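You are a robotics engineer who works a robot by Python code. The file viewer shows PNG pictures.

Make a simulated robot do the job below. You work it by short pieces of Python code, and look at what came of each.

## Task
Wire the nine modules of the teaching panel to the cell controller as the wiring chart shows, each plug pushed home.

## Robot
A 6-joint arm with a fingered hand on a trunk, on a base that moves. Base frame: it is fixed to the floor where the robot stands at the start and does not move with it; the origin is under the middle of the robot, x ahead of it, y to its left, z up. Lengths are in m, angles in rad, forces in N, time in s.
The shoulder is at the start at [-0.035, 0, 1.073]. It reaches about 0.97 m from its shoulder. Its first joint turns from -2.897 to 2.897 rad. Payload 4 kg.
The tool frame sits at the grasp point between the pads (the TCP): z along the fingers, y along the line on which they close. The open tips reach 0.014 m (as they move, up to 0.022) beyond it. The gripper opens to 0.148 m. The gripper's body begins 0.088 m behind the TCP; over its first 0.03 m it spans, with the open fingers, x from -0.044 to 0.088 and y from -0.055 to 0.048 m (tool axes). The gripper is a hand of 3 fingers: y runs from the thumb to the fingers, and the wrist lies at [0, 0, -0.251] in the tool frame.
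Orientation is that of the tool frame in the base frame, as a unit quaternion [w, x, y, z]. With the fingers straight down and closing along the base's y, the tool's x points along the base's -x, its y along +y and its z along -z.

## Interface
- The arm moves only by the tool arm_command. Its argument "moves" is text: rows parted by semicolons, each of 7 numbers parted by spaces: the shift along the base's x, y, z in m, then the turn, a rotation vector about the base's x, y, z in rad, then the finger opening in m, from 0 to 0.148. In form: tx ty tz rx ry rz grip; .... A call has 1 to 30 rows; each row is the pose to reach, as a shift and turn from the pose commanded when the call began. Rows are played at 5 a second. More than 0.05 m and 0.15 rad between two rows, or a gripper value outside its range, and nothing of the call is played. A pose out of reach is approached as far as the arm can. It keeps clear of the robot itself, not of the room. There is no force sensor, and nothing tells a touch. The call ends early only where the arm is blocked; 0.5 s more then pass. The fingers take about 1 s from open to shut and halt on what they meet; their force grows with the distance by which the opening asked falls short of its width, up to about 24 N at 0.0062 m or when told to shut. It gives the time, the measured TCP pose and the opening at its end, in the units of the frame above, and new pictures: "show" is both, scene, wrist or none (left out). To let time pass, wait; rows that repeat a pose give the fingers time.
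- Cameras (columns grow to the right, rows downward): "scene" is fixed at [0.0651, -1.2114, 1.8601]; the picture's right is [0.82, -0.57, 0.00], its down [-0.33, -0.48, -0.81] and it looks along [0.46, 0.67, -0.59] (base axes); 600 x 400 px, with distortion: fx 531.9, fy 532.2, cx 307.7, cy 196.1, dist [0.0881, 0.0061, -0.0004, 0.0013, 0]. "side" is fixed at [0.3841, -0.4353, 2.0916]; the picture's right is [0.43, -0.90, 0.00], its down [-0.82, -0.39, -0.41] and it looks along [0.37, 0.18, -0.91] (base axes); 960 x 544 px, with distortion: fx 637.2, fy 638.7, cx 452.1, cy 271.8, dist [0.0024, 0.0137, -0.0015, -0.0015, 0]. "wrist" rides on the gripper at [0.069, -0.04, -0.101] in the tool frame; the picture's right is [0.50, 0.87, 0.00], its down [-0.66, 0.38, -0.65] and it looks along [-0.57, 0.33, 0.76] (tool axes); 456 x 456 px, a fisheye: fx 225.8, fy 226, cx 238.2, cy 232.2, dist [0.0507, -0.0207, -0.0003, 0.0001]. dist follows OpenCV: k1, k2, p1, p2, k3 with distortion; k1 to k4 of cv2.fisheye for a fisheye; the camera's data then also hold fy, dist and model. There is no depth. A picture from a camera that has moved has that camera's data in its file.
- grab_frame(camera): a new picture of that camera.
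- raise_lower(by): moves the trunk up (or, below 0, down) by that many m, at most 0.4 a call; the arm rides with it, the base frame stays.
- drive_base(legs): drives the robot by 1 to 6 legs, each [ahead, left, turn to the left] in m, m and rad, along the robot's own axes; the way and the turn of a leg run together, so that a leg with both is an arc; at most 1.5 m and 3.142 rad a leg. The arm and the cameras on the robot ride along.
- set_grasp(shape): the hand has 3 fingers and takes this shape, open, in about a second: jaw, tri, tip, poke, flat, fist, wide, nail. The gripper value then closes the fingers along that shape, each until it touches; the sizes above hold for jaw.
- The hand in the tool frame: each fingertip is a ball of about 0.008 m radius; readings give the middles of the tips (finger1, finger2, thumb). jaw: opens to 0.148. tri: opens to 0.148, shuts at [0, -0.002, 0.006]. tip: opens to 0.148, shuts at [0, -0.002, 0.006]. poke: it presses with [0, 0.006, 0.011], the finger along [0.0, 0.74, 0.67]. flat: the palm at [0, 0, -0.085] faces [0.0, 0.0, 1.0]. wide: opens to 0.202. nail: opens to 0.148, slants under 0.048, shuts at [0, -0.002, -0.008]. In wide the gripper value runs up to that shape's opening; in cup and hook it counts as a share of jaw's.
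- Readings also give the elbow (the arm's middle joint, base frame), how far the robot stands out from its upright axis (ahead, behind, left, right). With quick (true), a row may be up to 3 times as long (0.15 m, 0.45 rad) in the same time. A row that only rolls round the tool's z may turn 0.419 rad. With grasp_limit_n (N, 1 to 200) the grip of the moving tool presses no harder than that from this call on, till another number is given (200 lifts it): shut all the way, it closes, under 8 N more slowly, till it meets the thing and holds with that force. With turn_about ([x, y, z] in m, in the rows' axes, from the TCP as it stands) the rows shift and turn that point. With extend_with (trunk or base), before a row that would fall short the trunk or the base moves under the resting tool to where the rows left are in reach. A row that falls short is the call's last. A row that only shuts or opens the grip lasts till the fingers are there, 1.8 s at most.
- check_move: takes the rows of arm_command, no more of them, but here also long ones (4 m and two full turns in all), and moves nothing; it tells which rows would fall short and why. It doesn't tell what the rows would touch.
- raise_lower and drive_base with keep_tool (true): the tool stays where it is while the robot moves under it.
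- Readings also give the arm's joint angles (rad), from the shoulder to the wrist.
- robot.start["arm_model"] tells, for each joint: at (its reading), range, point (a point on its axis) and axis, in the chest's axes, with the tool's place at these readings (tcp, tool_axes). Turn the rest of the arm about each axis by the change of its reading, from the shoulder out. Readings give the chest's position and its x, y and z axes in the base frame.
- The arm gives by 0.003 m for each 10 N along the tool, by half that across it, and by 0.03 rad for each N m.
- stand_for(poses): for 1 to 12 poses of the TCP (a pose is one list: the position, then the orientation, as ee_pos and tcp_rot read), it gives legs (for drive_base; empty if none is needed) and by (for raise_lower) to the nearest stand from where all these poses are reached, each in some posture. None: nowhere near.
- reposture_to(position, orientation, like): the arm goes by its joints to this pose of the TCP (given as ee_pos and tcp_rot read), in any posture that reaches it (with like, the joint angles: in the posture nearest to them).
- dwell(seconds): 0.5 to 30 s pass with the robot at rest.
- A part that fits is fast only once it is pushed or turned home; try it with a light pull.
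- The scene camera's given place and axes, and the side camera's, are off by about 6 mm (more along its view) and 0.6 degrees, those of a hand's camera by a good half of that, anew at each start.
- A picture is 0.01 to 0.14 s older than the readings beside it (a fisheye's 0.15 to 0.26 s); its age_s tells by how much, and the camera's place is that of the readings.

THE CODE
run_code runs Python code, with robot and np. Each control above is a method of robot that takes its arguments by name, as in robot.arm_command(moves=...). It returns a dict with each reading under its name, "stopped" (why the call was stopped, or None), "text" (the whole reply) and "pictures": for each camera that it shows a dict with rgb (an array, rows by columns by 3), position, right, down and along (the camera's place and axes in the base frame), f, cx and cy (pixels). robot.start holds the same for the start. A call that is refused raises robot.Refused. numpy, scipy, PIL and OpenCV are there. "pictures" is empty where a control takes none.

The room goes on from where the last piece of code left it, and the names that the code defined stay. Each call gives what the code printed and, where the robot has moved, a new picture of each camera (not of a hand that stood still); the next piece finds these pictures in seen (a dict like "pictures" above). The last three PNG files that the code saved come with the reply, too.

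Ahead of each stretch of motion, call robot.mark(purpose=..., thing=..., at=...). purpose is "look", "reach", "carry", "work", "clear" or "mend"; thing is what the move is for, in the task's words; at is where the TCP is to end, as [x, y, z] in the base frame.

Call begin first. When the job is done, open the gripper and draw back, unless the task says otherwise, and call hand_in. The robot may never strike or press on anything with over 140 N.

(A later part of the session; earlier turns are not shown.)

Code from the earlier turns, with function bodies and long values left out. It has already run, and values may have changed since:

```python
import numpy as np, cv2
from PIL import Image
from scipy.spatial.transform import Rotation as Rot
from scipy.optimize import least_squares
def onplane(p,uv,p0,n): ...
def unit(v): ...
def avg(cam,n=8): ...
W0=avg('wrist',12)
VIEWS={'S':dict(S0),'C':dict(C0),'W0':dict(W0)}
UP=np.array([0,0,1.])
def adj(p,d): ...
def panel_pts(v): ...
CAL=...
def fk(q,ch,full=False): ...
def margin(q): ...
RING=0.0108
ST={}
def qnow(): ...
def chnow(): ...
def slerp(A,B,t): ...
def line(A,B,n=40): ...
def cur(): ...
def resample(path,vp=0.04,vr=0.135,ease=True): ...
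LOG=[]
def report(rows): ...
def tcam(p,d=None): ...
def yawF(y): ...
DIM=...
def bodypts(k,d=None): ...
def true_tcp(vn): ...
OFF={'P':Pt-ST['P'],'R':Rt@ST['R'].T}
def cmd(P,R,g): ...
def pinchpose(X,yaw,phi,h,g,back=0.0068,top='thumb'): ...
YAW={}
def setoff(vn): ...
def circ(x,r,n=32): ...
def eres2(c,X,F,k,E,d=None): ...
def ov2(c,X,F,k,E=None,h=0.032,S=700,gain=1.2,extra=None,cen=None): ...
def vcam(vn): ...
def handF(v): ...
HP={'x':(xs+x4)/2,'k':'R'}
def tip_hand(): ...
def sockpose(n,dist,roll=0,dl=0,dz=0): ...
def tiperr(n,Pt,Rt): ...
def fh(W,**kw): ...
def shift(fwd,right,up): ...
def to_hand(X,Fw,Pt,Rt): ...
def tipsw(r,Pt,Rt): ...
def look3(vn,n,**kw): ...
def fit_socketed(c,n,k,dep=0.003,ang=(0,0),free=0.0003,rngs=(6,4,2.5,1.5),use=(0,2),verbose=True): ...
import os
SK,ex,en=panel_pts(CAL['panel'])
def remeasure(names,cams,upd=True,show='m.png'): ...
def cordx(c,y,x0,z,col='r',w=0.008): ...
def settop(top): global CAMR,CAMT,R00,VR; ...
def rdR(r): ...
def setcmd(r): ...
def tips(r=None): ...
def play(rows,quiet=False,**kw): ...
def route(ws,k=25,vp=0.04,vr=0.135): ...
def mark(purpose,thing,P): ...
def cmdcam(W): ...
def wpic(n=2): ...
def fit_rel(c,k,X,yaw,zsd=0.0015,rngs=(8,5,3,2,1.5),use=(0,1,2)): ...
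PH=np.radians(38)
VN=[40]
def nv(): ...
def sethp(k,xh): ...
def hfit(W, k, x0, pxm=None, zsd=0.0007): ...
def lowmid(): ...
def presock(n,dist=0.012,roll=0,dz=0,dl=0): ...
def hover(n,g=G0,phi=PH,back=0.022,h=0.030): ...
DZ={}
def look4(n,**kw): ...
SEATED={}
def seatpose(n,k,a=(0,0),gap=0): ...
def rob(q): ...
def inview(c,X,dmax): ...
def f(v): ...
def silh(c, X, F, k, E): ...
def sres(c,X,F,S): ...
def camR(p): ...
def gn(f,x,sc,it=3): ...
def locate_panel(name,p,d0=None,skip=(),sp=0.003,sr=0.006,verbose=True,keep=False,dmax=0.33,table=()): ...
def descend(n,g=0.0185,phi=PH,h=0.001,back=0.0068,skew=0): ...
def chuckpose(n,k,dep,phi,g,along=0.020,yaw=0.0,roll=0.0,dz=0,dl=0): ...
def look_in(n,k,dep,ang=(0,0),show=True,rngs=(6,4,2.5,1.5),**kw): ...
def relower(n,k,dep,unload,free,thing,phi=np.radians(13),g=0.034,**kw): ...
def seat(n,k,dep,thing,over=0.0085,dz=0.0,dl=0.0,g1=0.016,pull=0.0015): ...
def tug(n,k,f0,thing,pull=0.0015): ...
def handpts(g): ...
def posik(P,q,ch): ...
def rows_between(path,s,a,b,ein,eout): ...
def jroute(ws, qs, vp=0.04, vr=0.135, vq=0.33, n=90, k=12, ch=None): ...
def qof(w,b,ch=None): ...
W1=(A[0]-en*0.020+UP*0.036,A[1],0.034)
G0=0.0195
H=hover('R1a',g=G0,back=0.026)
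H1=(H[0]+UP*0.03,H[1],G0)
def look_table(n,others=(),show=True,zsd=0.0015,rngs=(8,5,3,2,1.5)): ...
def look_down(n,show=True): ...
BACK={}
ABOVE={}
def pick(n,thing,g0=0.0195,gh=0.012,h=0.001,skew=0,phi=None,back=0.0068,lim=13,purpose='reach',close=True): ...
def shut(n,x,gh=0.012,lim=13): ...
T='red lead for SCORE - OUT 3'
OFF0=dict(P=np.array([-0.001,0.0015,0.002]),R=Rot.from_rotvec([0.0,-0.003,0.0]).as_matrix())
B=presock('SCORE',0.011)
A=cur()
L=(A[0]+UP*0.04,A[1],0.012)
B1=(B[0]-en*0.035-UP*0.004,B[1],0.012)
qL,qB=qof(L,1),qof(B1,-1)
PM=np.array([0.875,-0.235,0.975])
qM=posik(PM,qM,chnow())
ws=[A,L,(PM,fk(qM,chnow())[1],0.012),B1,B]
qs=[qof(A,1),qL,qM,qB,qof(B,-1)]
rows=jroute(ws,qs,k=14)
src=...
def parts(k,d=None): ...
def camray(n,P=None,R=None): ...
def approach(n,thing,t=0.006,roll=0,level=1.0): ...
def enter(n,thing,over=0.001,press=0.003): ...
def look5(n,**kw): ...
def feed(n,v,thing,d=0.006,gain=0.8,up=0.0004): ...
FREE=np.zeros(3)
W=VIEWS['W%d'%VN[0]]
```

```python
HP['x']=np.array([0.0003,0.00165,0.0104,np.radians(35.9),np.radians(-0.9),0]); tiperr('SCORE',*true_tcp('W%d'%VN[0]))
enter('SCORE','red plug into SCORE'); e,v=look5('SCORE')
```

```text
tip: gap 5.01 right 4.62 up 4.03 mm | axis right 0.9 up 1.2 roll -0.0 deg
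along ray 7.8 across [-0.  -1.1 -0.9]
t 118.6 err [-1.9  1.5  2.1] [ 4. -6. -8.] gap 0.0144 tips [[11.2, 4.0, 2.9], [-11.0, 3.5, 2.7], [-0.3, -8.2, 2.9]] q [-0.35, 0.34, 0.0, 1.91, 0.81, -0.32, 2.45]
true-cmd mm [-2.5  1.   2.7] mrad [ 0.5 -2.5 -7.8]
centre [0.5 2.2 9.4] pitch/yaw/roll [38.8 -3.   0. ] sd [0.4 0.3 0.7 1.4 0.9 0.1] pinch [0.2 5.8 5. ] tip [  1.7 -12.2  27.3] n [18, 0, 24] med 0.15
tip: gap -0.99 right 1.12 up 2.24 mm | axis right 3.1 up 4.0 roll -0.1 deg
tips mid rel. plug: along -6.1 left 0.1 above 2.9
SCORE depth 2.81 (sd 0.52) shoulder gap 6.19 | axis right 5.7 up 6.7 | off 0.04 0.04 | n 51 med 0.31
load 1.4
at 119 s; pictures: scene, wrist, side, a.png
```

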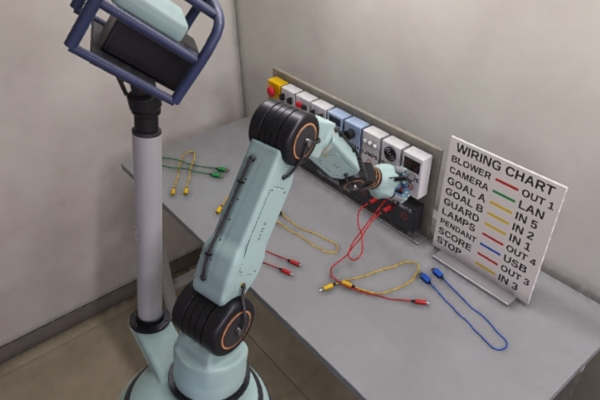

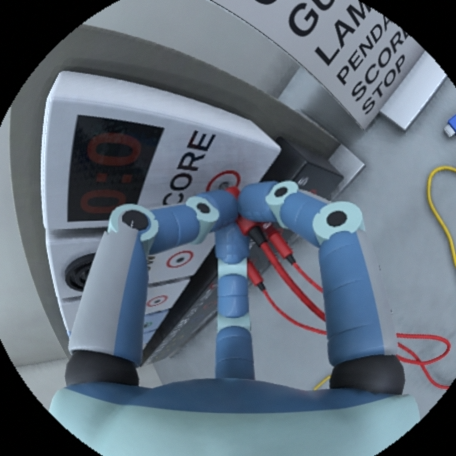

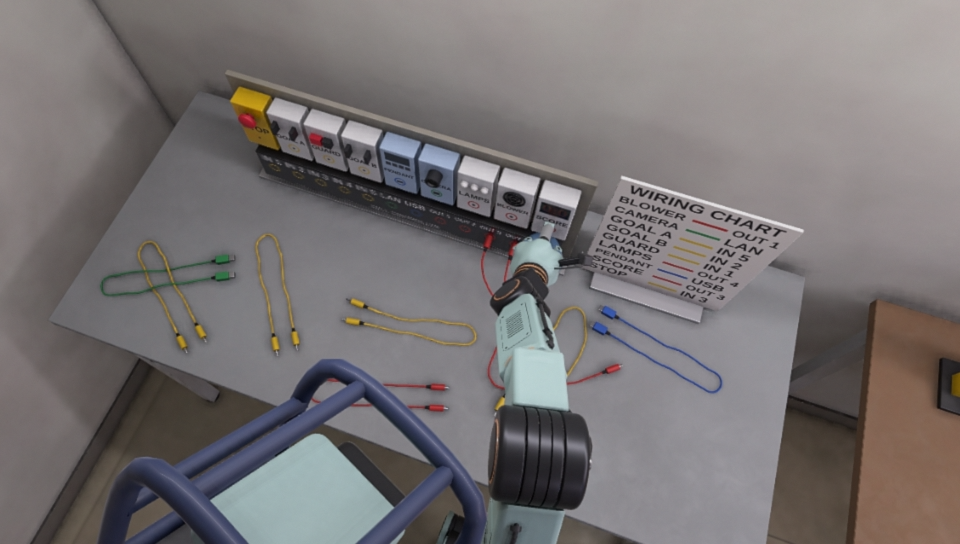

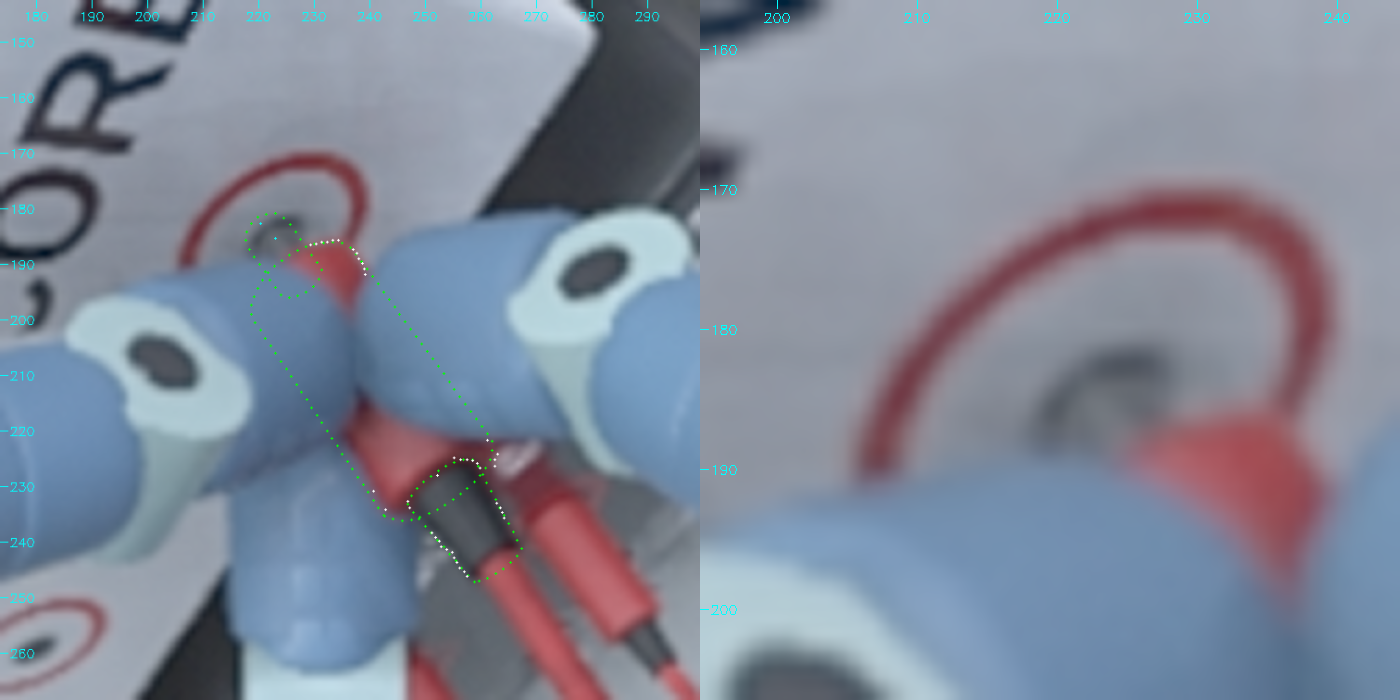

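```python
feed('SCORE',v,'red plug into SCORE',d=0.006,gain=0.55); e,v=look5('SCORE')
```

```text
t 119.7 err [-4.   2.   2.5] [ 4. -4. -6.] gap 0.0163 tips [[11.2, 4.0, 2.9], [-11.0, 3.5, 2.7], [-0.4, -5.6, 1.0]] q [-0.34, 0.34, 0.0, 1.89, 0.83, -0.3, 2.43]
true-cmd mm [-5.7  1.5  2.7] mrad [ 1.6 -0.  -5.3]
centre [0.4 4.6 9.9] pitch/yaw/roll [31.1 -2.7 -0. ] sd [0.4 0.3 0.6 1.4 0.7 0.1] pinch [0.1 7.5 5. ] tip [ 1.5 -7.3 29.5] n [19, 0, 38] med 0.16
tip: gap -2.92 right 1.53 up -1.01 mm | axis right 2.7 up -3.7 roll 0.0 deg
tips mid rel. plug: along -5.6 left 0.0 above 4.4
SCORE depth 4.42 (sd 0.46) shoulder gap 4.58 | axis right 3.9 up 1.5 | off 0.16 -0.02 | n 62 med 0.27
load 4.5
at 120 s; pictures: scene, wrist, side, a.png
```

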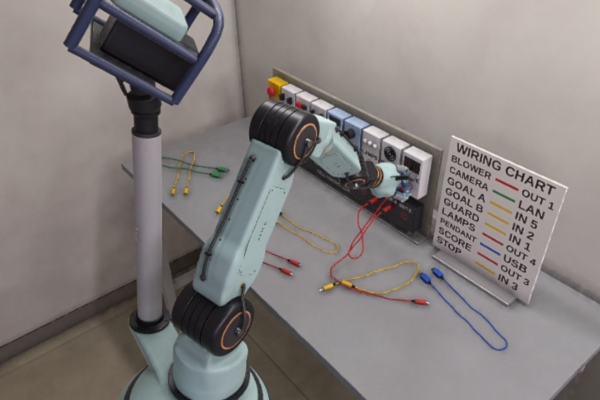

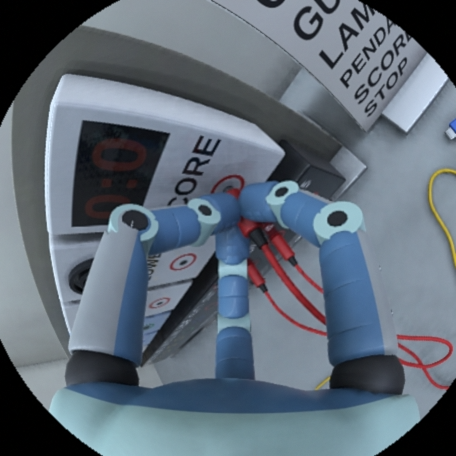

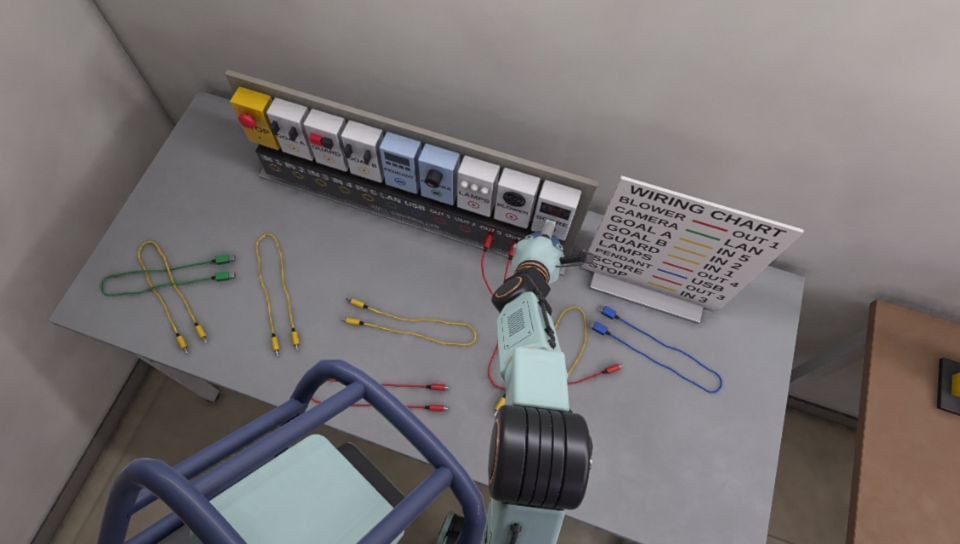

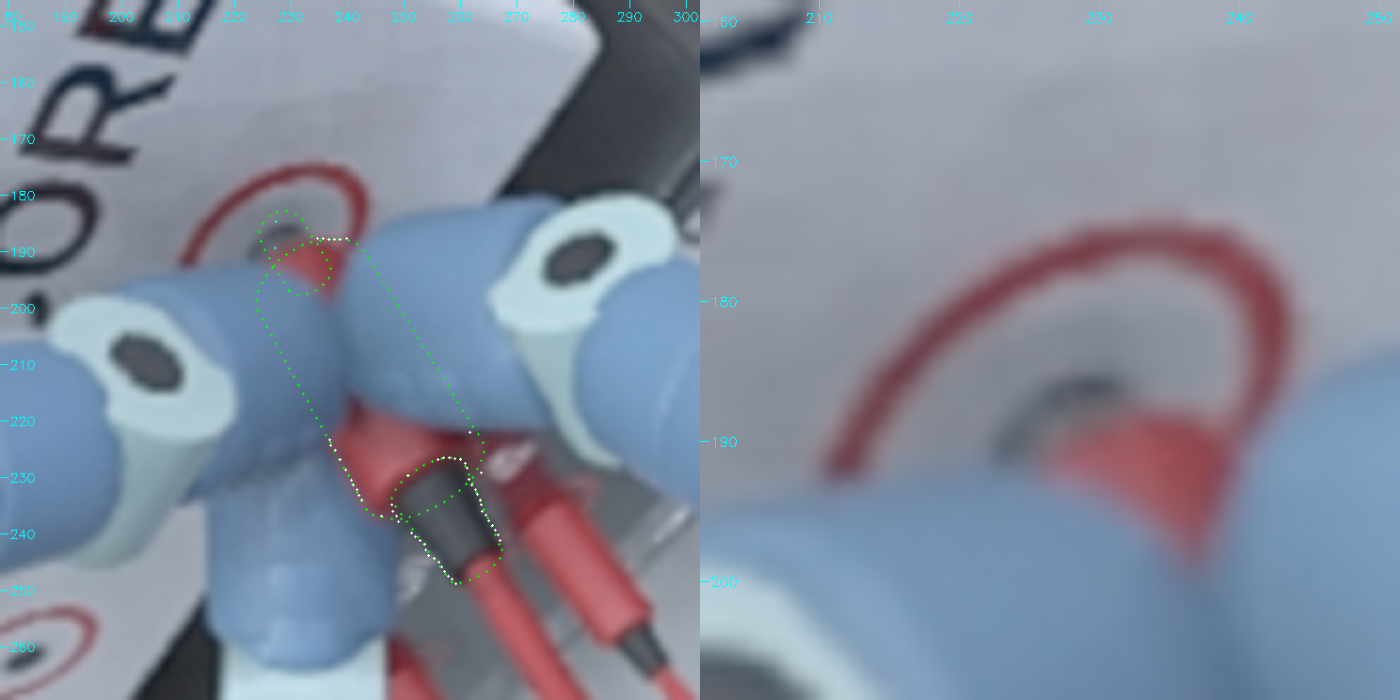

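```python
src='''
def relower(n,k,dep,thing,phi=np.radians(13),g=0.034,roll=0.0,yaw=0.0,**kw):
    SK,ex,en=panel_pts(CAL['panel']); load=(FREE-OFF['P'])@en; U=shift(-max(load-0.0005,0),0,0); O=(U[0],U[1],g)
    OFF['P']=OFF['P']+en*(load+0.001)-UP*0.0005; OFF['R']=np.eye(3); br=np.sign(qnow()[5])
    for d in (0,5,-5,10,-10,15,-15,20,-20):
        B=chuckpose(n,k,dep,phi,g,roll=roll+(np.radians(d) if k in 'RY' else 0),yaw=yaw+(0 if k in 'RY' else np.radians(d)*0.6),**kw); q=qof(B,br)
        if margin(q)>0.1: break
    rows=resample(line(O,B,20),0.02,0.12,ease=False); print('adjust',d); report(rows)
    mark('work',thing,B[0]); play([U,O]+rows); v=look_in(n,k,dep,ang=(0,0.04)); Pt,Rt=true_tcp('W%d'%VN[0])
    m=Pt+Rt@np.array([0,0,0.004])-SK[n]; l=-m@en; err=np.array([m@ex+v[1]*l*0.4,m[2]+v[2]*l*0.4]); print('chuck off axis right/up',np.round(err*1e3,1),'behind shoulder %.1f'%((l-DIM[k]['pl']+v[0])*1e3))
    return v,err
def tug(n,k,f0,thing,pull=0.0012):
    load=f0-OFF['P']@en; B=shift(-load-pull,0,0); mark('work',thing+' (light pull)',B[0]); play([B])
    v=look_in(n,k,DIM[k]['pl']-0.0005,rngs=(4,2.5,1.5)); print('pull mm %.1f'%((OFF['P']@en-f0)*1000)); return v
def finish(n,k,dep,thing,over=0.0085,g1=0.016,**kw):
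    v,err=relower(n,k,dep,thing+' (square grip to press home)',**kw)
    if v[0]<0.002 or np.abs(err).max()>0.003 or np.abs(v[1:3]).max()>0.2: raise RuntimeError('check the plug')
    v,f0=seat(n,k,min(v[0],dep+0.0005),thing,over=over,dl=-err[0],dz=-err[1],g1=g1); return v,f0
'''
open('lib26.py','w').write(src); exec(src)
exec(open('lib22.py').read().split('def tug')[0].replace('pull=0.0015','pull=0.0012'))
v,f0=finish('SCORE','R',0.004,'red plug in SCORE')
```

```text
adjust -5
rows 4 clear table/panel/chart/wall [ 0.151 -0.     0.076  0.97 ]
 margin 0.16 max dq [0.01 0.05 0.   0.07 0.27 0.16 0.24] end q [-0.36  0.47  0.    2.07  0.34 -0.94  2.85]
t 122.1 err [2.4 2.3 2.1] [ 1. -1. -2.] gap 0.0334 tips [[21.7, 11.7, 7.0], [-22.0, 12.6, 5.2], [-0.5, -25.2, 6.5]] q [-0.36, 0.47, 0.0, 2.06, 0.36, -0.93, 2.84]
true-cmd mm [0.3 1.  2.1] mrad [ 4.6 11.  -3.5]
SCORE depth 4.93 (sd 0.46) shoulder gap 4.07 | axis right 2.4 up 5.2 | off -0.05 -0.07 | n 111 med 0.20
   in hand [-2.  -0.1 10.8] [18.6 -2.7  4.5]
chuck off axis right/up [1.5 0.8] behind shoulder 20.6
t 124.5 err [-3.8  1.7  4.6] [ 3. -7. -4.] gap 0.0082 tips [[10.3, 7.1, 6.0], [-8.6, 6.4, 5.3], [-0.3, -10.1, 5.6]] q [-0.36, 0.48, 0.0, 2.03, 0.36, -0.92, 2.83]
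true-cmd mm [-7.1  0.7  3.4] mrad [ 1.  -4.8 -4.6]
SCORE depth 8.45 (sd 0.54) shoulder gap 0.55 | axis right 2.3 up 5.9 | off -0.07 -0.06 | n 70 med 0.33
   in hand [-0.1  0.9  8.9] [18.4 -2.5  4.7]
load mm 7.4
t 125.0 err [3.2 1.5 3.9] [ 3. -7. -4.] gap 0.0077 tips [[9.5, 6.0, 5.7], [-9.6, 4.5, 5.0], [-0.4, -11.1, 4.6]] q [-0.37, 0.48, 0.0, 2.04, 0.36, -0.93, 2.83]
true-cmd mm [1.8 1.5 3.4] mrad [ 1.3 -3.9 -3.6]
SCORE depth 9.46 (sd 0.52) shoulder gap -0.46 | axis right 2.7 up 5.7 | off -0.11 -0.12 | n 69 med 0.36
   in hand [-0.2  0.7  9.5] [18.2 -2.9  4.7]
pull mm 1.5
at 125 s; pictures: scene, wrist, side, a.png
```

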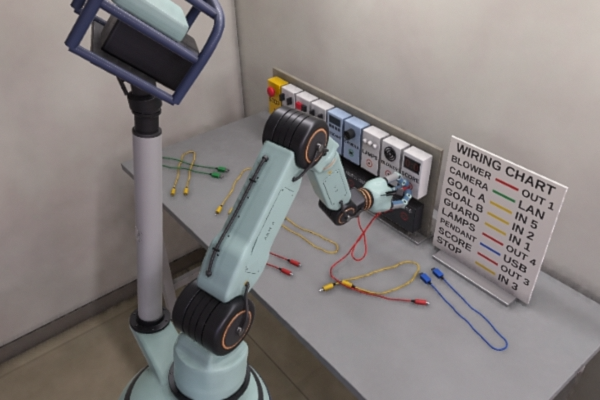

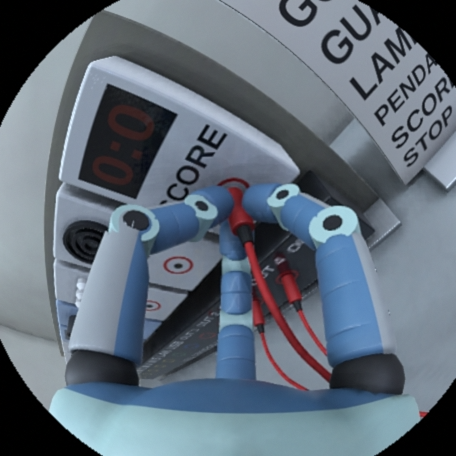

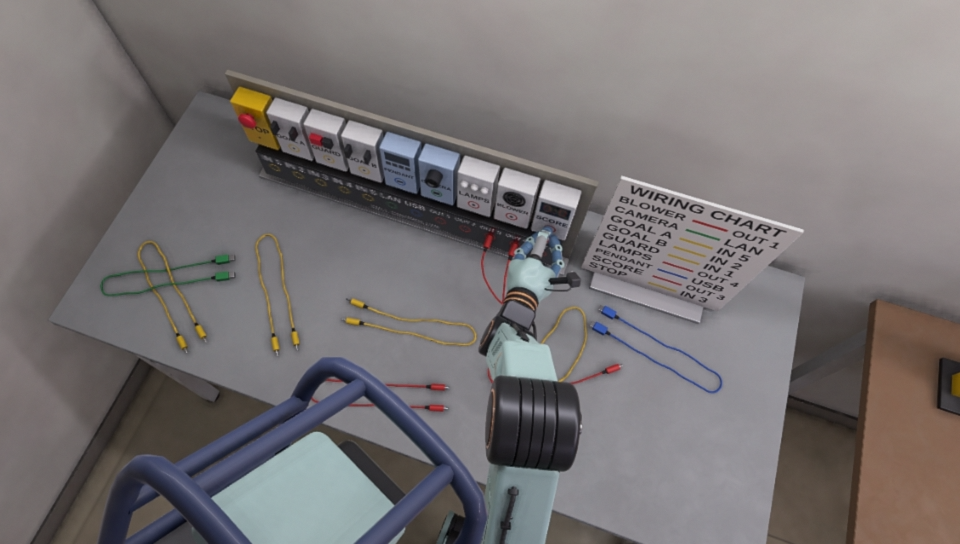

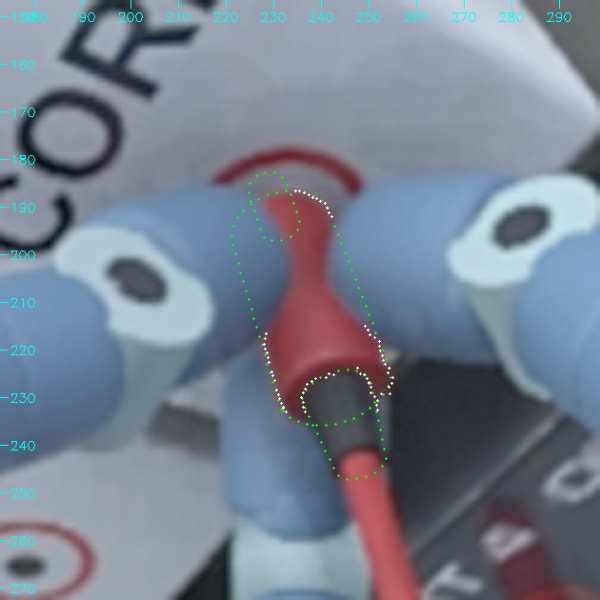

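```python
def chuckoff(vn,n,r=None):
    Pt,Rt=true_tcp(vn); m=Pt+Rt@(np.array(tips(r)).mean(0)/1000)-SK[n]; return np.round(np.array([-m@en,m@ex,m[2]])*1000,1)
W=wpic(6); vn=nv(); c,Es=locate_panel(vn,W); setoff(vn); print(chuckoff(vn,'SCORE'))
X,F,E,v=fit_socketed(c,'SCORE','R',dep=0.009,rngs=(3,2,1.5))
print('OUT3',chuckoff('W56','OUT3',[l for l in LOG if abs(l[3]['time']-106.6)<0.05][0][3]),'OUT4',chuckoff('W37','OUT4',LOG[36][3]))
for n,e in Es.items():
    Xr=onplane(c,e,SK[n],en)-SK[n]; Y=np.c_[Xr@ex,Xr[:,2]]
    t=least_squares(lambda v:np.linalg.norm(Y-v[:2],axis=1)-RING,[0,0],loss='cauchy',f_scale=0.0003,x_scale=1e-3).x; print(n,len(e),np.round(t*1000,2))
X5,F5=seatpose('SCORE','R'); ringp=[SK['SCORE']+RING*(ex*np.cos(t)+UP*np.sin(t)) for t in np.linspace(0,6.28,40)]
Image.fromarray(np.hstack([ov2(c,X5,F5,'R',None,S=700,h=0.028,gain=1.5,extra=ringp),ov2(vcam('W56'),*seatpose('OUT3','R'),'R',None,S=700,h=0.028,gain=1.5,extra=ringp-SK['SCORE']+SK['OUT3'])])).save('a.png')
```

```text
W65 sd [0.7 0.7 0.7 4.7 4.5 3.8] {'LAMPS': 20, 'BLOWER': 48, 'SCORE': 14} med 0.31
true-cmd mm [1.8 1.5 3.4] mrad [ 1.4 -4.  -3.4]
[17.6 -0.9  0.4]
SCORE depth 9.31 (sd 0.52) shoulder gap -0.31 | axis right 2.1 up 5.2 | off -0.10 -0.10 | n 65 med 0.32
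OUT3 [18.5  0.3  0.6] OUT4 [21.6 -0.2  1. ]
LAMPS 20 [-0.29  0.12]
BLOWER 48 [ 0.03 -0.03]
SCORE 14 [0.   0.01]
at 125 s; pictures: a.png
```

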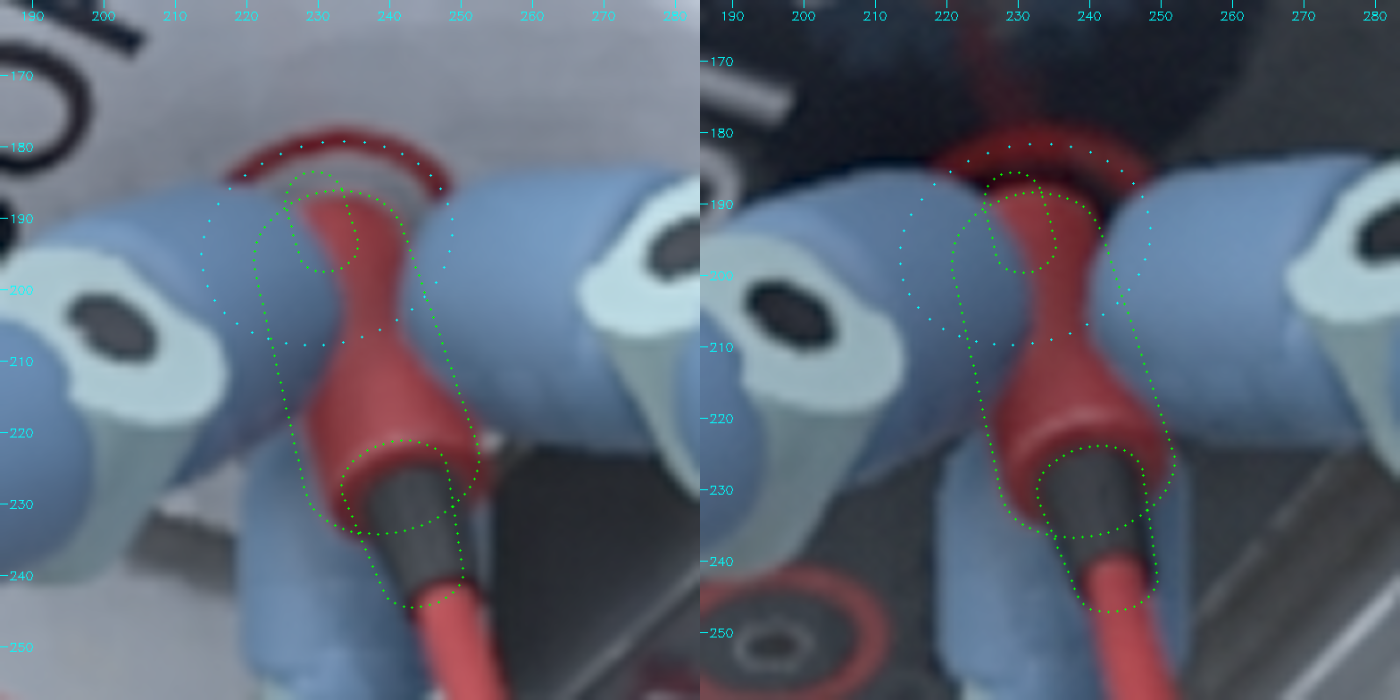

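```python
rows=[shift(0.003,0.0007,0.0015),shift(0.008,0.0007,0.0015),shift(0.0115,0.0007,0.0013)]
mark('work','red plug in SCORE',rows[-1][0]); play(rows)
def cmpseat(n,k):
    vn='W%d'%VN[0]; print('chuck',chuckoff(vn,n)); ringp=[SK[n]+RING*(ex*np.cos(t)+UP*np.sin(t)) for t in np.linspace(0,6.28,40)]
    Image.fromarray(ov2(vcam(vn),*seatpose(n,k),k,None,S=600,h=0.028,gain=1.5,extra=ringp)).save('a.png')
v=look_in('SCORE','R',0.009,rngs=(4,2.5,1.5),show=False); print('load',(f0-OFF['P']@en)*1e3); cmpseat('SCORE','R')
```

```text
t 125.9 err [-7.7 -0.1  2.1] [ 4. -2. -3.] gap 0.0083 tips [[10.2, 6.4, 5.4], [-8.5, 6.1, 4.5], [0.2, -10.4, 4.7]] q [-0.36, 0.48, 0.0, 2.03, 0.36, -0.91, 2.83]
true-cmd mm [-9.   0.7  2.8] mrad [ 1.4 -1.2 -0.2]
SCORE depth 9.72 (sd 0.53) shoulder gap -0.72 | axis right 1.0 up 3.2 | off -0.16 -0.06 | n 63 med 0.34
   in hand [-0.2  0.8  9. ] [16.  -1.2  4.9]
load 9.286202483415032
chuck [17.3  0.4  0.3]
at 126 s; pictures: scene, wrist, side, a.png
```

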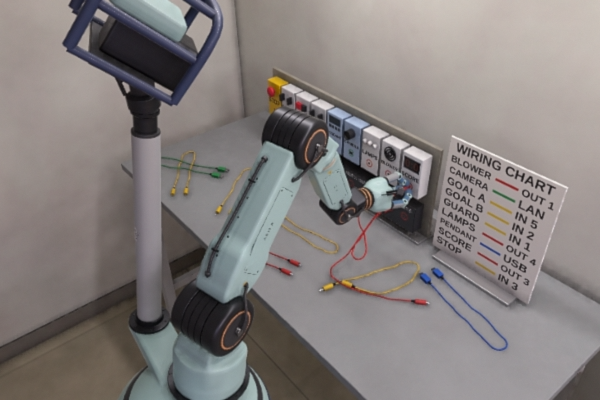

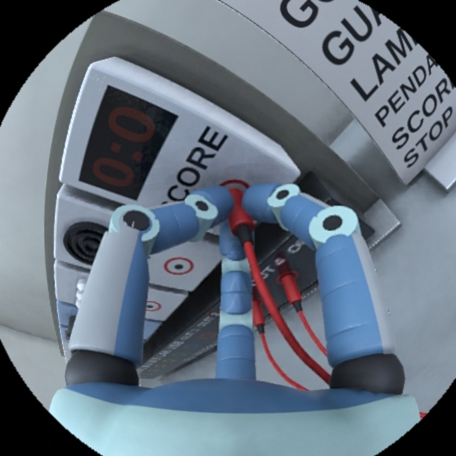

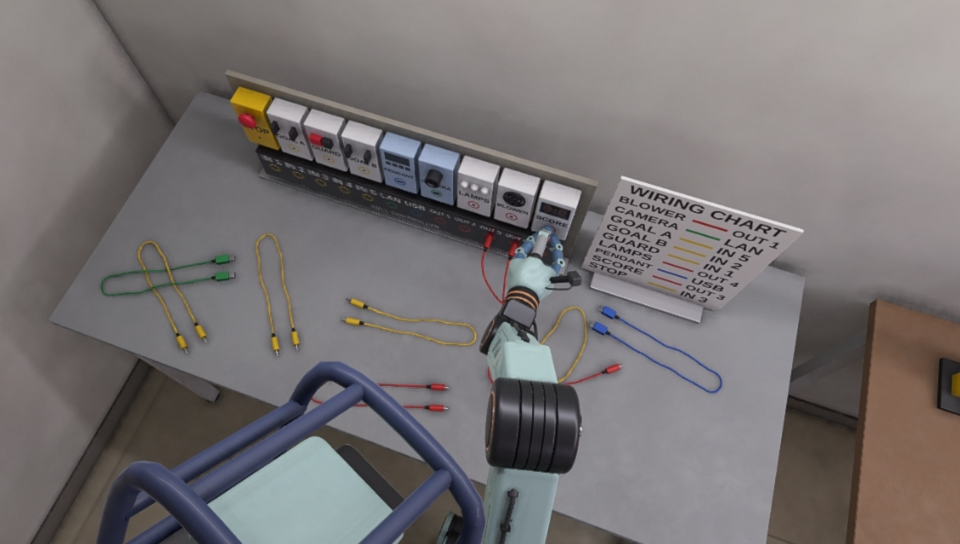

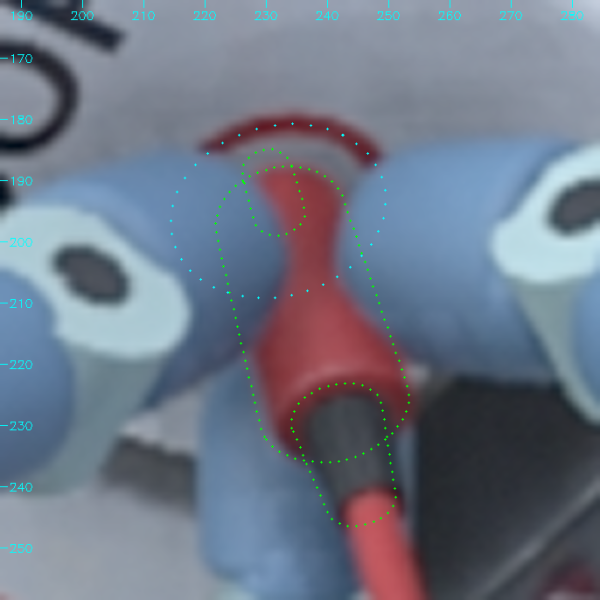

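```python
v=tug('SCORE','R',f0,'red plug in SCORE'); cmpseat('SCORE','R'); os.replace('a.png','b.png')
if v[0]<0.008: raise RuntimeError('came out')
SEATED['SCORE']='R'
def leave(thing,g=0.034,up=0.036,back=0.020):
    A=(ST['P'].copy(),ST['R'].copy(),g); W1=(A[0]-en*back-A[1][:,1]*up,A[1],g); return A,W1
def go_hover(n,thing,last=None,br=-1,mids=(),g0=0.0195,phi=None,skew=0,lim=13,dry=False,g=0.034,purpose='reach',**kw):
    OFF['P']=np.array([0.001,0.001,0.004]); OFF['R']=np.eye(3); b0=np.sign(qnow()[5]); ch=chnow()
    H=pinchpose(CAL[n],YAW[n]+skew,phi or PH,0.030,g0,back=0.033); H1=(H[0]+UP*0.035,H[1],g0)
    if last: A,W1=leave(last,g=g,**kw); ws=[A,W1]
    else: ws=[cur()]
    qs=[qof(w,b0) for w in ws]; q1=qof(H1,br); q0=qs[-1]
    for i,P in enumerate(mids):
        t=(i+1)/(len(mids)+1); q=posik(np.array(P),q0+(q1-q0)*t,ch); ws.append((np.array(P),fk(q,ch)[1],ws[0][2]+(g0-ws[0][2])*min(1,t*1.5))); qs.append(q)
    ws+=[H1,H]; qs+=[q1,qof(H,br)]; rows=jroute(ws,qs)
    if dry: print(np.round(qs,2)); return rows
    if last: mark('clear',last,W1[0]); play([A],quiet=True)
    mark(purpose,thing,H[0]); play(rows,grasp_limit_n=lim)
S=adj(avg('side',6),CAL['S']); remeasure(['R2a','R2b'],[S],show=None)
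T='red lead for BLOWER - OUT 1'
go_hover('R2a',T,last='red plug in SCORE',mids=[(0.76,-0.30,0.995)])
look_table('R2a',others=['R2b']);
```

```text
t 126.4 err [1.9 2.  3.4] [ 3. -3. -4.] gap 0.0078 tips [[9.8, 6.2, 5.9], [-9.0, 4.6, 4.8], [0.6, -10.9, 5.0]] q [-0.36, 0.47, 0.0, 2.04, 0.36, -0.92, 2.83]
true-cmd mm [1.1 1.5 2.9] mrad [ 0.3 -4.2 -2.8]
SCORE depth 10.15 (sd 0.51) shoulder gap -1.15 | axis right 1.0 up 2.9 | off -0.20 -0.09 | n 65 med 0.28
   in hand [-0.5  0.7  9.8] [15.6 -1.1  5. ]
pull mm 0.8
chuck [17.1  0.4  1. ]
R2a [ 0.6489 -0.2763  0.8272] yaw -66.8 moved mm [0.1 0.4] deg 2.8 n [64] med 0.09
R2b [ 0.61   -0.293   0.8272] yaw -67.7 moved mm [ 0.1 -0.4] deg 1.9 n [65] med 0.11
rows 15 clear [0.019 0.009 0.077 0.64 ] margin 0.17 min|q6| 0.89 end q [-1.07  0.8   0.    1.69  2.33 -1.39  2.77]
t 130.9 err [-0.3  2.  -1. ] [-5.  0. -3.] gap 0.02 tips [[14.9, 9.1, 5.5], [-16.0, 9.6, 6.0], [0.2, -18.2, 5.9]] q [-1.07, 0.8, 0.0, 1.69, 2.34, -1.4, 2.77]
W68 sd [1.  1.2 1.5 5.7 5.8 5.9] {'R2b*': 92} med 0.45
true-cmd mm [0.  2.9 6.2] mrad [-5.2  0.6 -4.2]
W68 R2a shift [ 1.1 -1.7 -1.5] yaw -67.3 (was -66.8) sd [ 0.9  0.7  1.1 10.4] med 0.14 81
at 131 s; pictures: scene, wrist, side, b.png, a.png
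```

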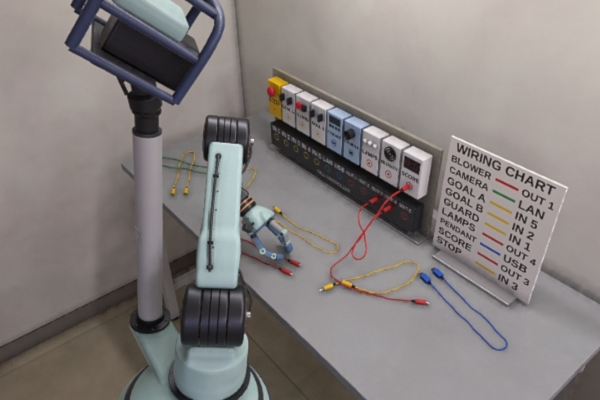

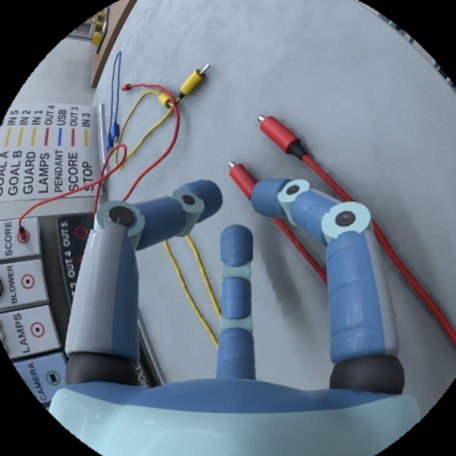

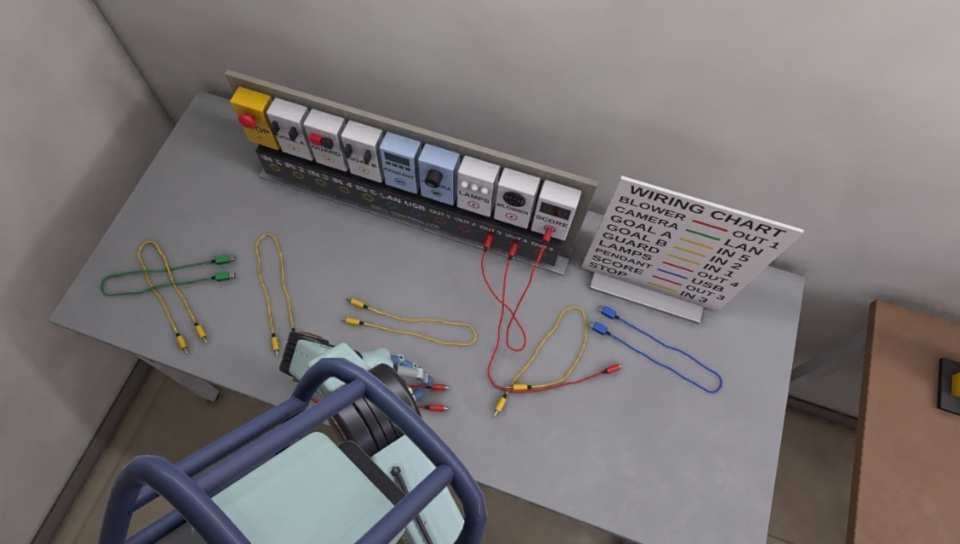

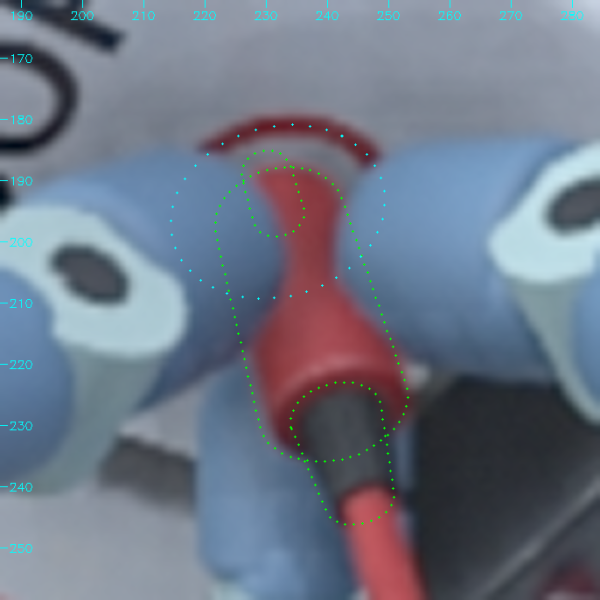

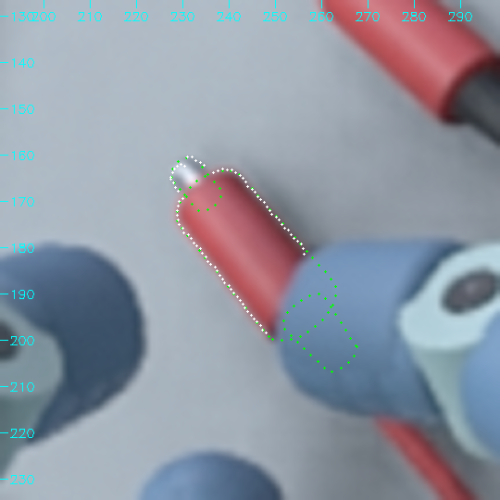

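```python
res=[]
for vn,X,y,top in (('W44',[0.9401,-0.2159],36.8,'f1'),('W48',[0.9477,-0.2381],29.9,'thumb'),('W49',[0.9478,-0.2375],29.3,'thumb'),('W57',[0.8595,-0.1438],50.9,'thumb'),('W45',[0.8599,-0.1447],51,'f1'),('W47',[0.8599,-0.1447],51,'f1'),('W44',[0.8599,-0.1447],51,'f1')):
    c=vcam(vn); X,y,E,sd,med=fit_rel(c,'R',np.r_[X,CAL['zp']],np.radians(y),zsd=0.00001,rngs=(4,2,1.5),use=(0,))
    if len(E)<20: print(vn,'few'); continue
    s=least_squares(lambda v:eres2(c,np.r_[v[:2],X[2]],yawF(v[2]),'R',E)-v[3],[X[0],X[1],y,0],x_scale=[1e-3,1e-3,.03,1],loss='cauchy',f_scale=0.3)
    print(vn,len(E),'dist %.3f'%np.linalg.norm(X-c['position']),'bias px %.2f'%s.x[3])
c=vcam('W68')
for n in ('R2a','R2b'):
    X,y,E,sd,med=fit_rel(c,'R',CAL[n],YAW[n],zsd=0.00001,rngs=(4,2,1.5),use=(0,))
    s=least_squares(lambda v:eres2(c,np.r_[v[:2],X[2]],yawF(v[2]),'R',E)-v[3],[X[0],X[1],y,0],x_scale=[1e-3,1e-3,.03,1],loss='cauchy',f_scale=0.3); print(n,len(E),'bias px %.2f'%s.x[3])
for n,k in SEATED.items(): print(n); _=fit_socketed(adj(avg('side',6),CAL['S']),n,k,dep=0.009,rngs=(2,1.5),free=0.0007)
```

```text
W44 62 dist 0.161 bias px -0.33
W48 62 dist 0.166 bias px -0.25
W49 66 dist 0.130 bias px -0.43
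W57 58 dist 0.163 bias px -0.31
W45 100 dist 0.170 bias px -0.19
W47 92 dist 0.178 bias px 0.08
W44 118 dist 0.140 bias px -0.35
R2a 65 bias px -0.26
R2b 92 bias px -0.23
OUT4
OUT4 depth 11.29 (sd 3.83) shoulder gap -2.29 | axis right 0.4 up 5.0 | off 0.03 0.01 | n 24 med 0.50
OUT3
OUT3 depth 11.63 (sd 2.70) shoulder gap -2.63 | axis right -0.5 up 2.9 | off 0.12 -0.01 | n 16 med 0.13
SCORE
SCORE depth 9.30 (sd 1.36) shoulder gap -0.30 | axis right 0.2 up -0.2 | off 0.20 -0.00 | n 29 med 0.15
at 131 s; pictures: none, as the robot has not moved
```

```python
s14=open('lib14.py').read().replace("best=(sc,tt[m]+0.25*","best=(sc,(0.3*np.clip((co-ci)@[.3,.55,.15]/60,-0.3,1) if fish and j==0 else 0)+tt[m]+0.25*")
open('lib14.py','w').write(s14); exec(s14)
remeasure(['R2a','R2b'],[S],show=None) if False else None
CAL['R2a']=np.array([0.6489,-0.2763,CAL['zp']]); look_table('R2a',others=['R2b'],show=False)
src='''
def go_sock(n,thing,br=-1,mids=(),lift=0.04,gap=0.011,roll=0,pre=0.035,dry=False,k=14):
    SK,ex,en=panel_pts(CAL['panel']); OFF.update(OFF0); g=ST['g']; b0=np.sign(qnow()[5]); ch=chnow()
    B=presock(n,gap,roll); A=cur(); L=(A[0]+UP*lift,A[1],g); B1=(B[0]-en*pre,B[1],g); ws=[A,L]; qs=[qof(A,b0),qof(L,b0)]; q0,q1=qs[-1],qof(B1,br)
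    Ps=[L[0]]+[np.array(P) for P in mids]+[B1[0]]; u=np.cumsum([np.linalg.norm(b-a) for a,b in zip(Ps[:-1],Ps[1:])])
    for P,t in zip(mids,u/u[-1]):
        q=posik(np.array(P),q0+(q1-q0)*t,ch); ws.append((np.array(P),fk(q,ch)[1],g)); qs.append(q)
    ws+=[B1,B]; qs+=[q1,qof(B,br)]; rows=jroute(ws,qs,k=k)
    print('elev',[round(float(np.degrees(-np.arcsin(r_[1][2,2])))) for r_ in rows])
    if dry: print(np.round(qs,2)); return rows
    mark('carry',thing,B[0]); play(rows); robot.grab_frame(camera='wrist')
'''
open('lib27.py','w').write(src); exec(src)
x=pick('R2a',T)
go_sock('OUT1',T,mids=[(0.77,-0.19,0.935)]); e=look4('OUT1')
```

```text
W69 sd [1.  1.2 1.4 5.7 5.8 5.9] {'R2b*': 92} med 0.36
true-cmd mm [0.4 2.4 5.2] mrad [-5.1  0.6 -4.2]
W69 R2a shift [ 0.5 -1.6 -1.1] yaw -67.7 (was -67.3) sd [ 0.9  0.7  1.1 10.3] med 0.12 80
t 132.2 err [0.7 3.7 5.7] [-2. -5.  1.] gap 0.0205 tips [[14.4, 1.5, 4.4], [-15.4, 2.2, 4.1], [0.2, -18.2, 5.9]] q [-1.02, 0.83, 0.0, 1.73, 2.29, -1.33, 2.81]
grip fit [ 0.2  1.2 10.7] [37.8  0.1 -0.3] pivot [0.2 4.7 6.2] n 111 med 0.21
tips mid rel. plug: along -5.5 left 0.7 above 3.4
t 132.9 err [0.5 1.3 4.5] [-4. -4.  0.] gap 0.0164 tips [[10.4, -0.3, 2.3], [-12.2, 0.5, 4.5], [-0.1, -11.8, 3.8]] q [-1.01, 0.83, 0.0, 1.73, 2.29, -1.33, 2.82]
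rows 14 clear [0.004 0.02  0.247 0.667] margin 0.18 min|q6| 0.57 end q [-0.74  0.73  0.    1.58  1.34 -0.57  2.17]
elev [38, 39, 40, 42, 42, 42, 42, 41, 40, 39, 39, 38, 38, 38]
t 136.3 err [0.2 2.3 1. ] [-1. -4.  1.] gap 0.0145 tips [[11.1, 2.4, 2.5], [-11.1, 2.0, 3.8], [-0.3, -7.7, 2.3]] q [-0.74, 0.73, 0.0, 1.57, 1.35, -0.57, 2.15]
true-cmd mm [-0.1  0.9  2. ] mrad [ 0.8 -3.2 -7.8]
centre [-0.1  3.5 10.5] pitch/yaw/roll [33.6 -1.1 -0.3] sd [0.4 0.4 0.6 1.4 0.9 0.1] pinch [-0.3  6.7  5.7] tip [ 0.3 -9.2 29.6] n [27, 0, 41] med 0.19
tip: gap 12.22 right 2.11 up -3.68 mm | axis right 1.6 up -4.2 roll 0.1 deg
tips mid rel. plug: along -5.4 left -0.3 above 5.1
at 136 s; pictures: scene, wrist, side, d.png, a.png
```

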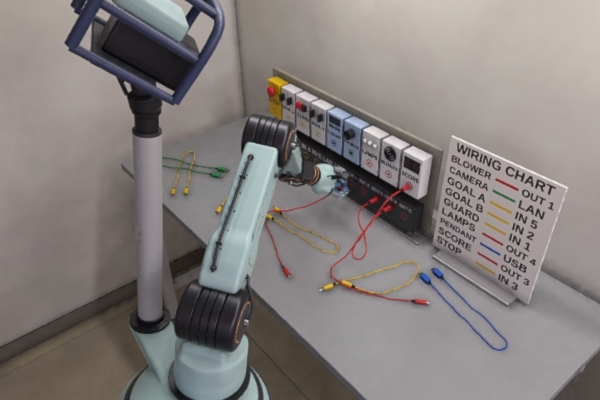

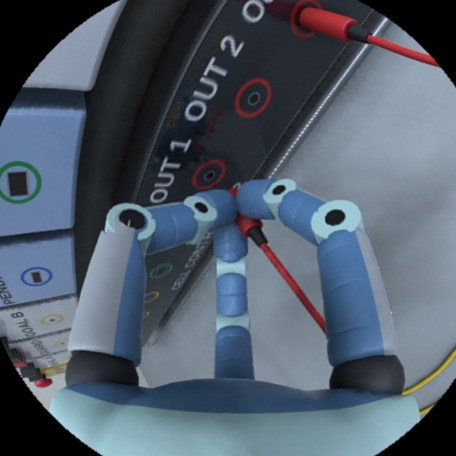

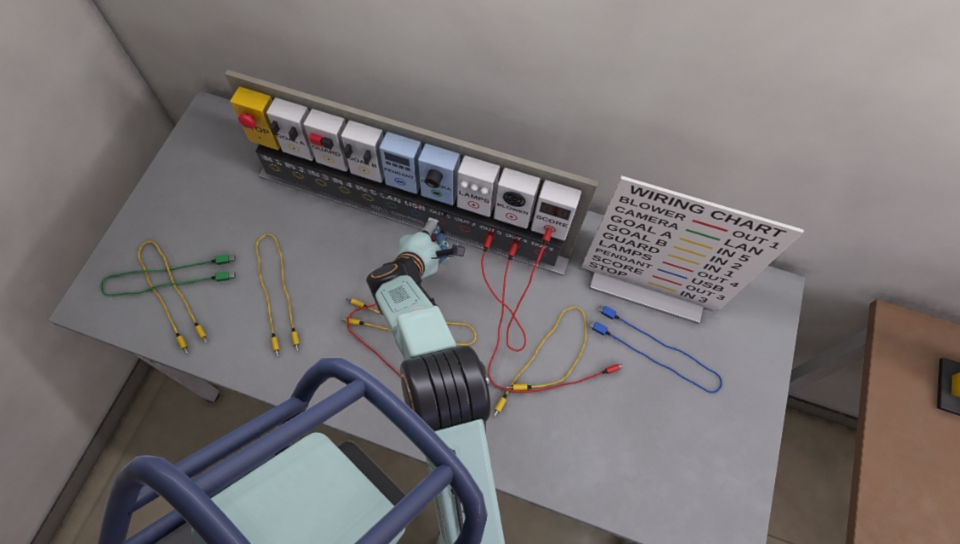

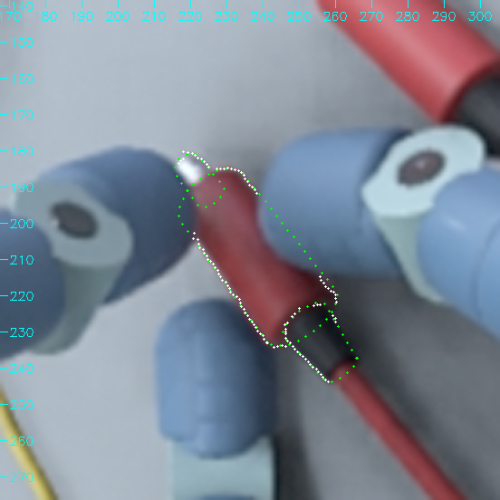

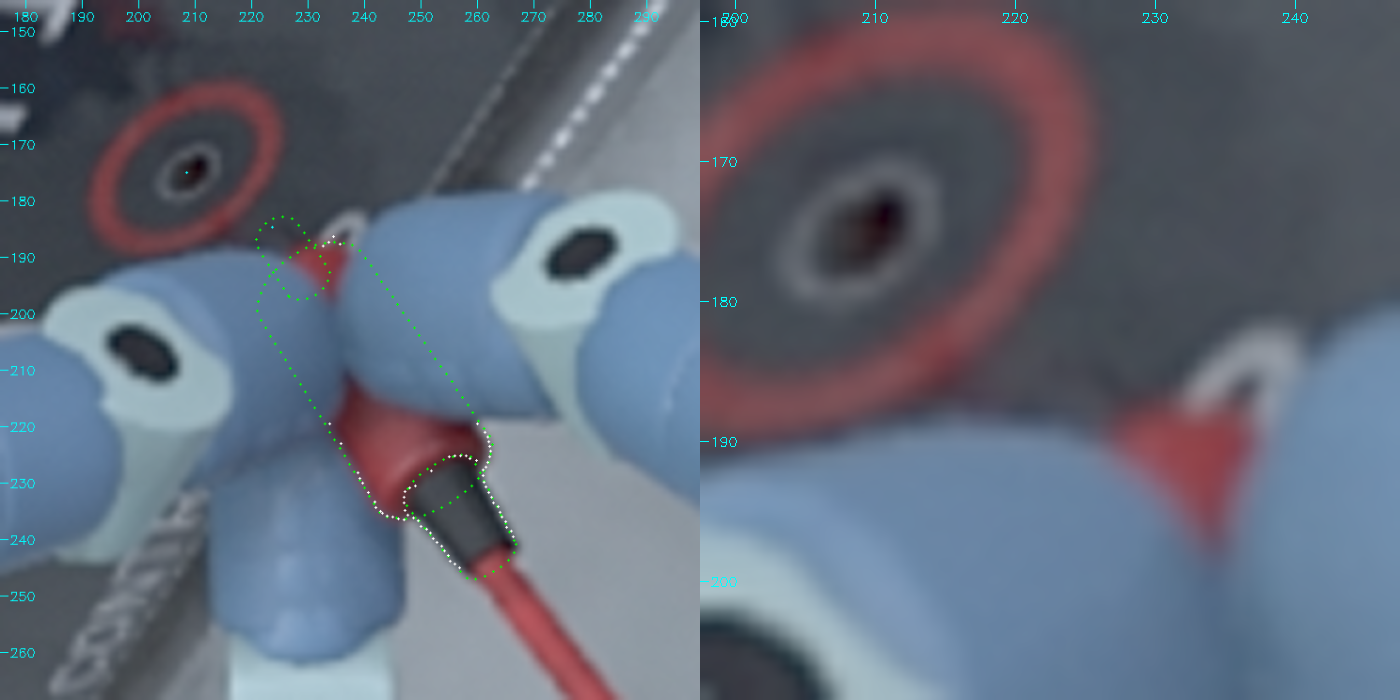

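```python
approach('OUT1','red plug into OUT 1',t=0.0055,level=0.6); e=look4('OUT1')
```

```text
t 137.2 err [2.  1.4 1.4] [ 4. -6. -1.] gap 0.0143 tips [[11.1, 2.4, 2.5], [-10.5, 2.1, 3.3], [-0.3, -7.7, 2.3]] q [-0.73, 0.73, 0.0, 1.58, 1.25, -0.58, 2.23]
true-cmd mm [-0.7  0.8  1.6] mrad [ 3.7 -2.8 -0.9]
centre [ 0.1  3.3 10. ] pitch/yaw/roll [32.7 -0.5 -0.3] sd [0.4 0.5 0.7 1.7 1.  0.1] pinch [0.1 6.4 5.2] tip [ 0.3 -9.1 29.3] n [21, 0, 45] med 0.21
tip: gap 4.28 right 2.28 up 3.31 mm | axis right -0.4 up -2.6 roll 0.2 deg
tips mid rel. plug: along -5.4 left -0.3 above 4.7
at 137 s; pictures: scene, wrist, side, a.png
```

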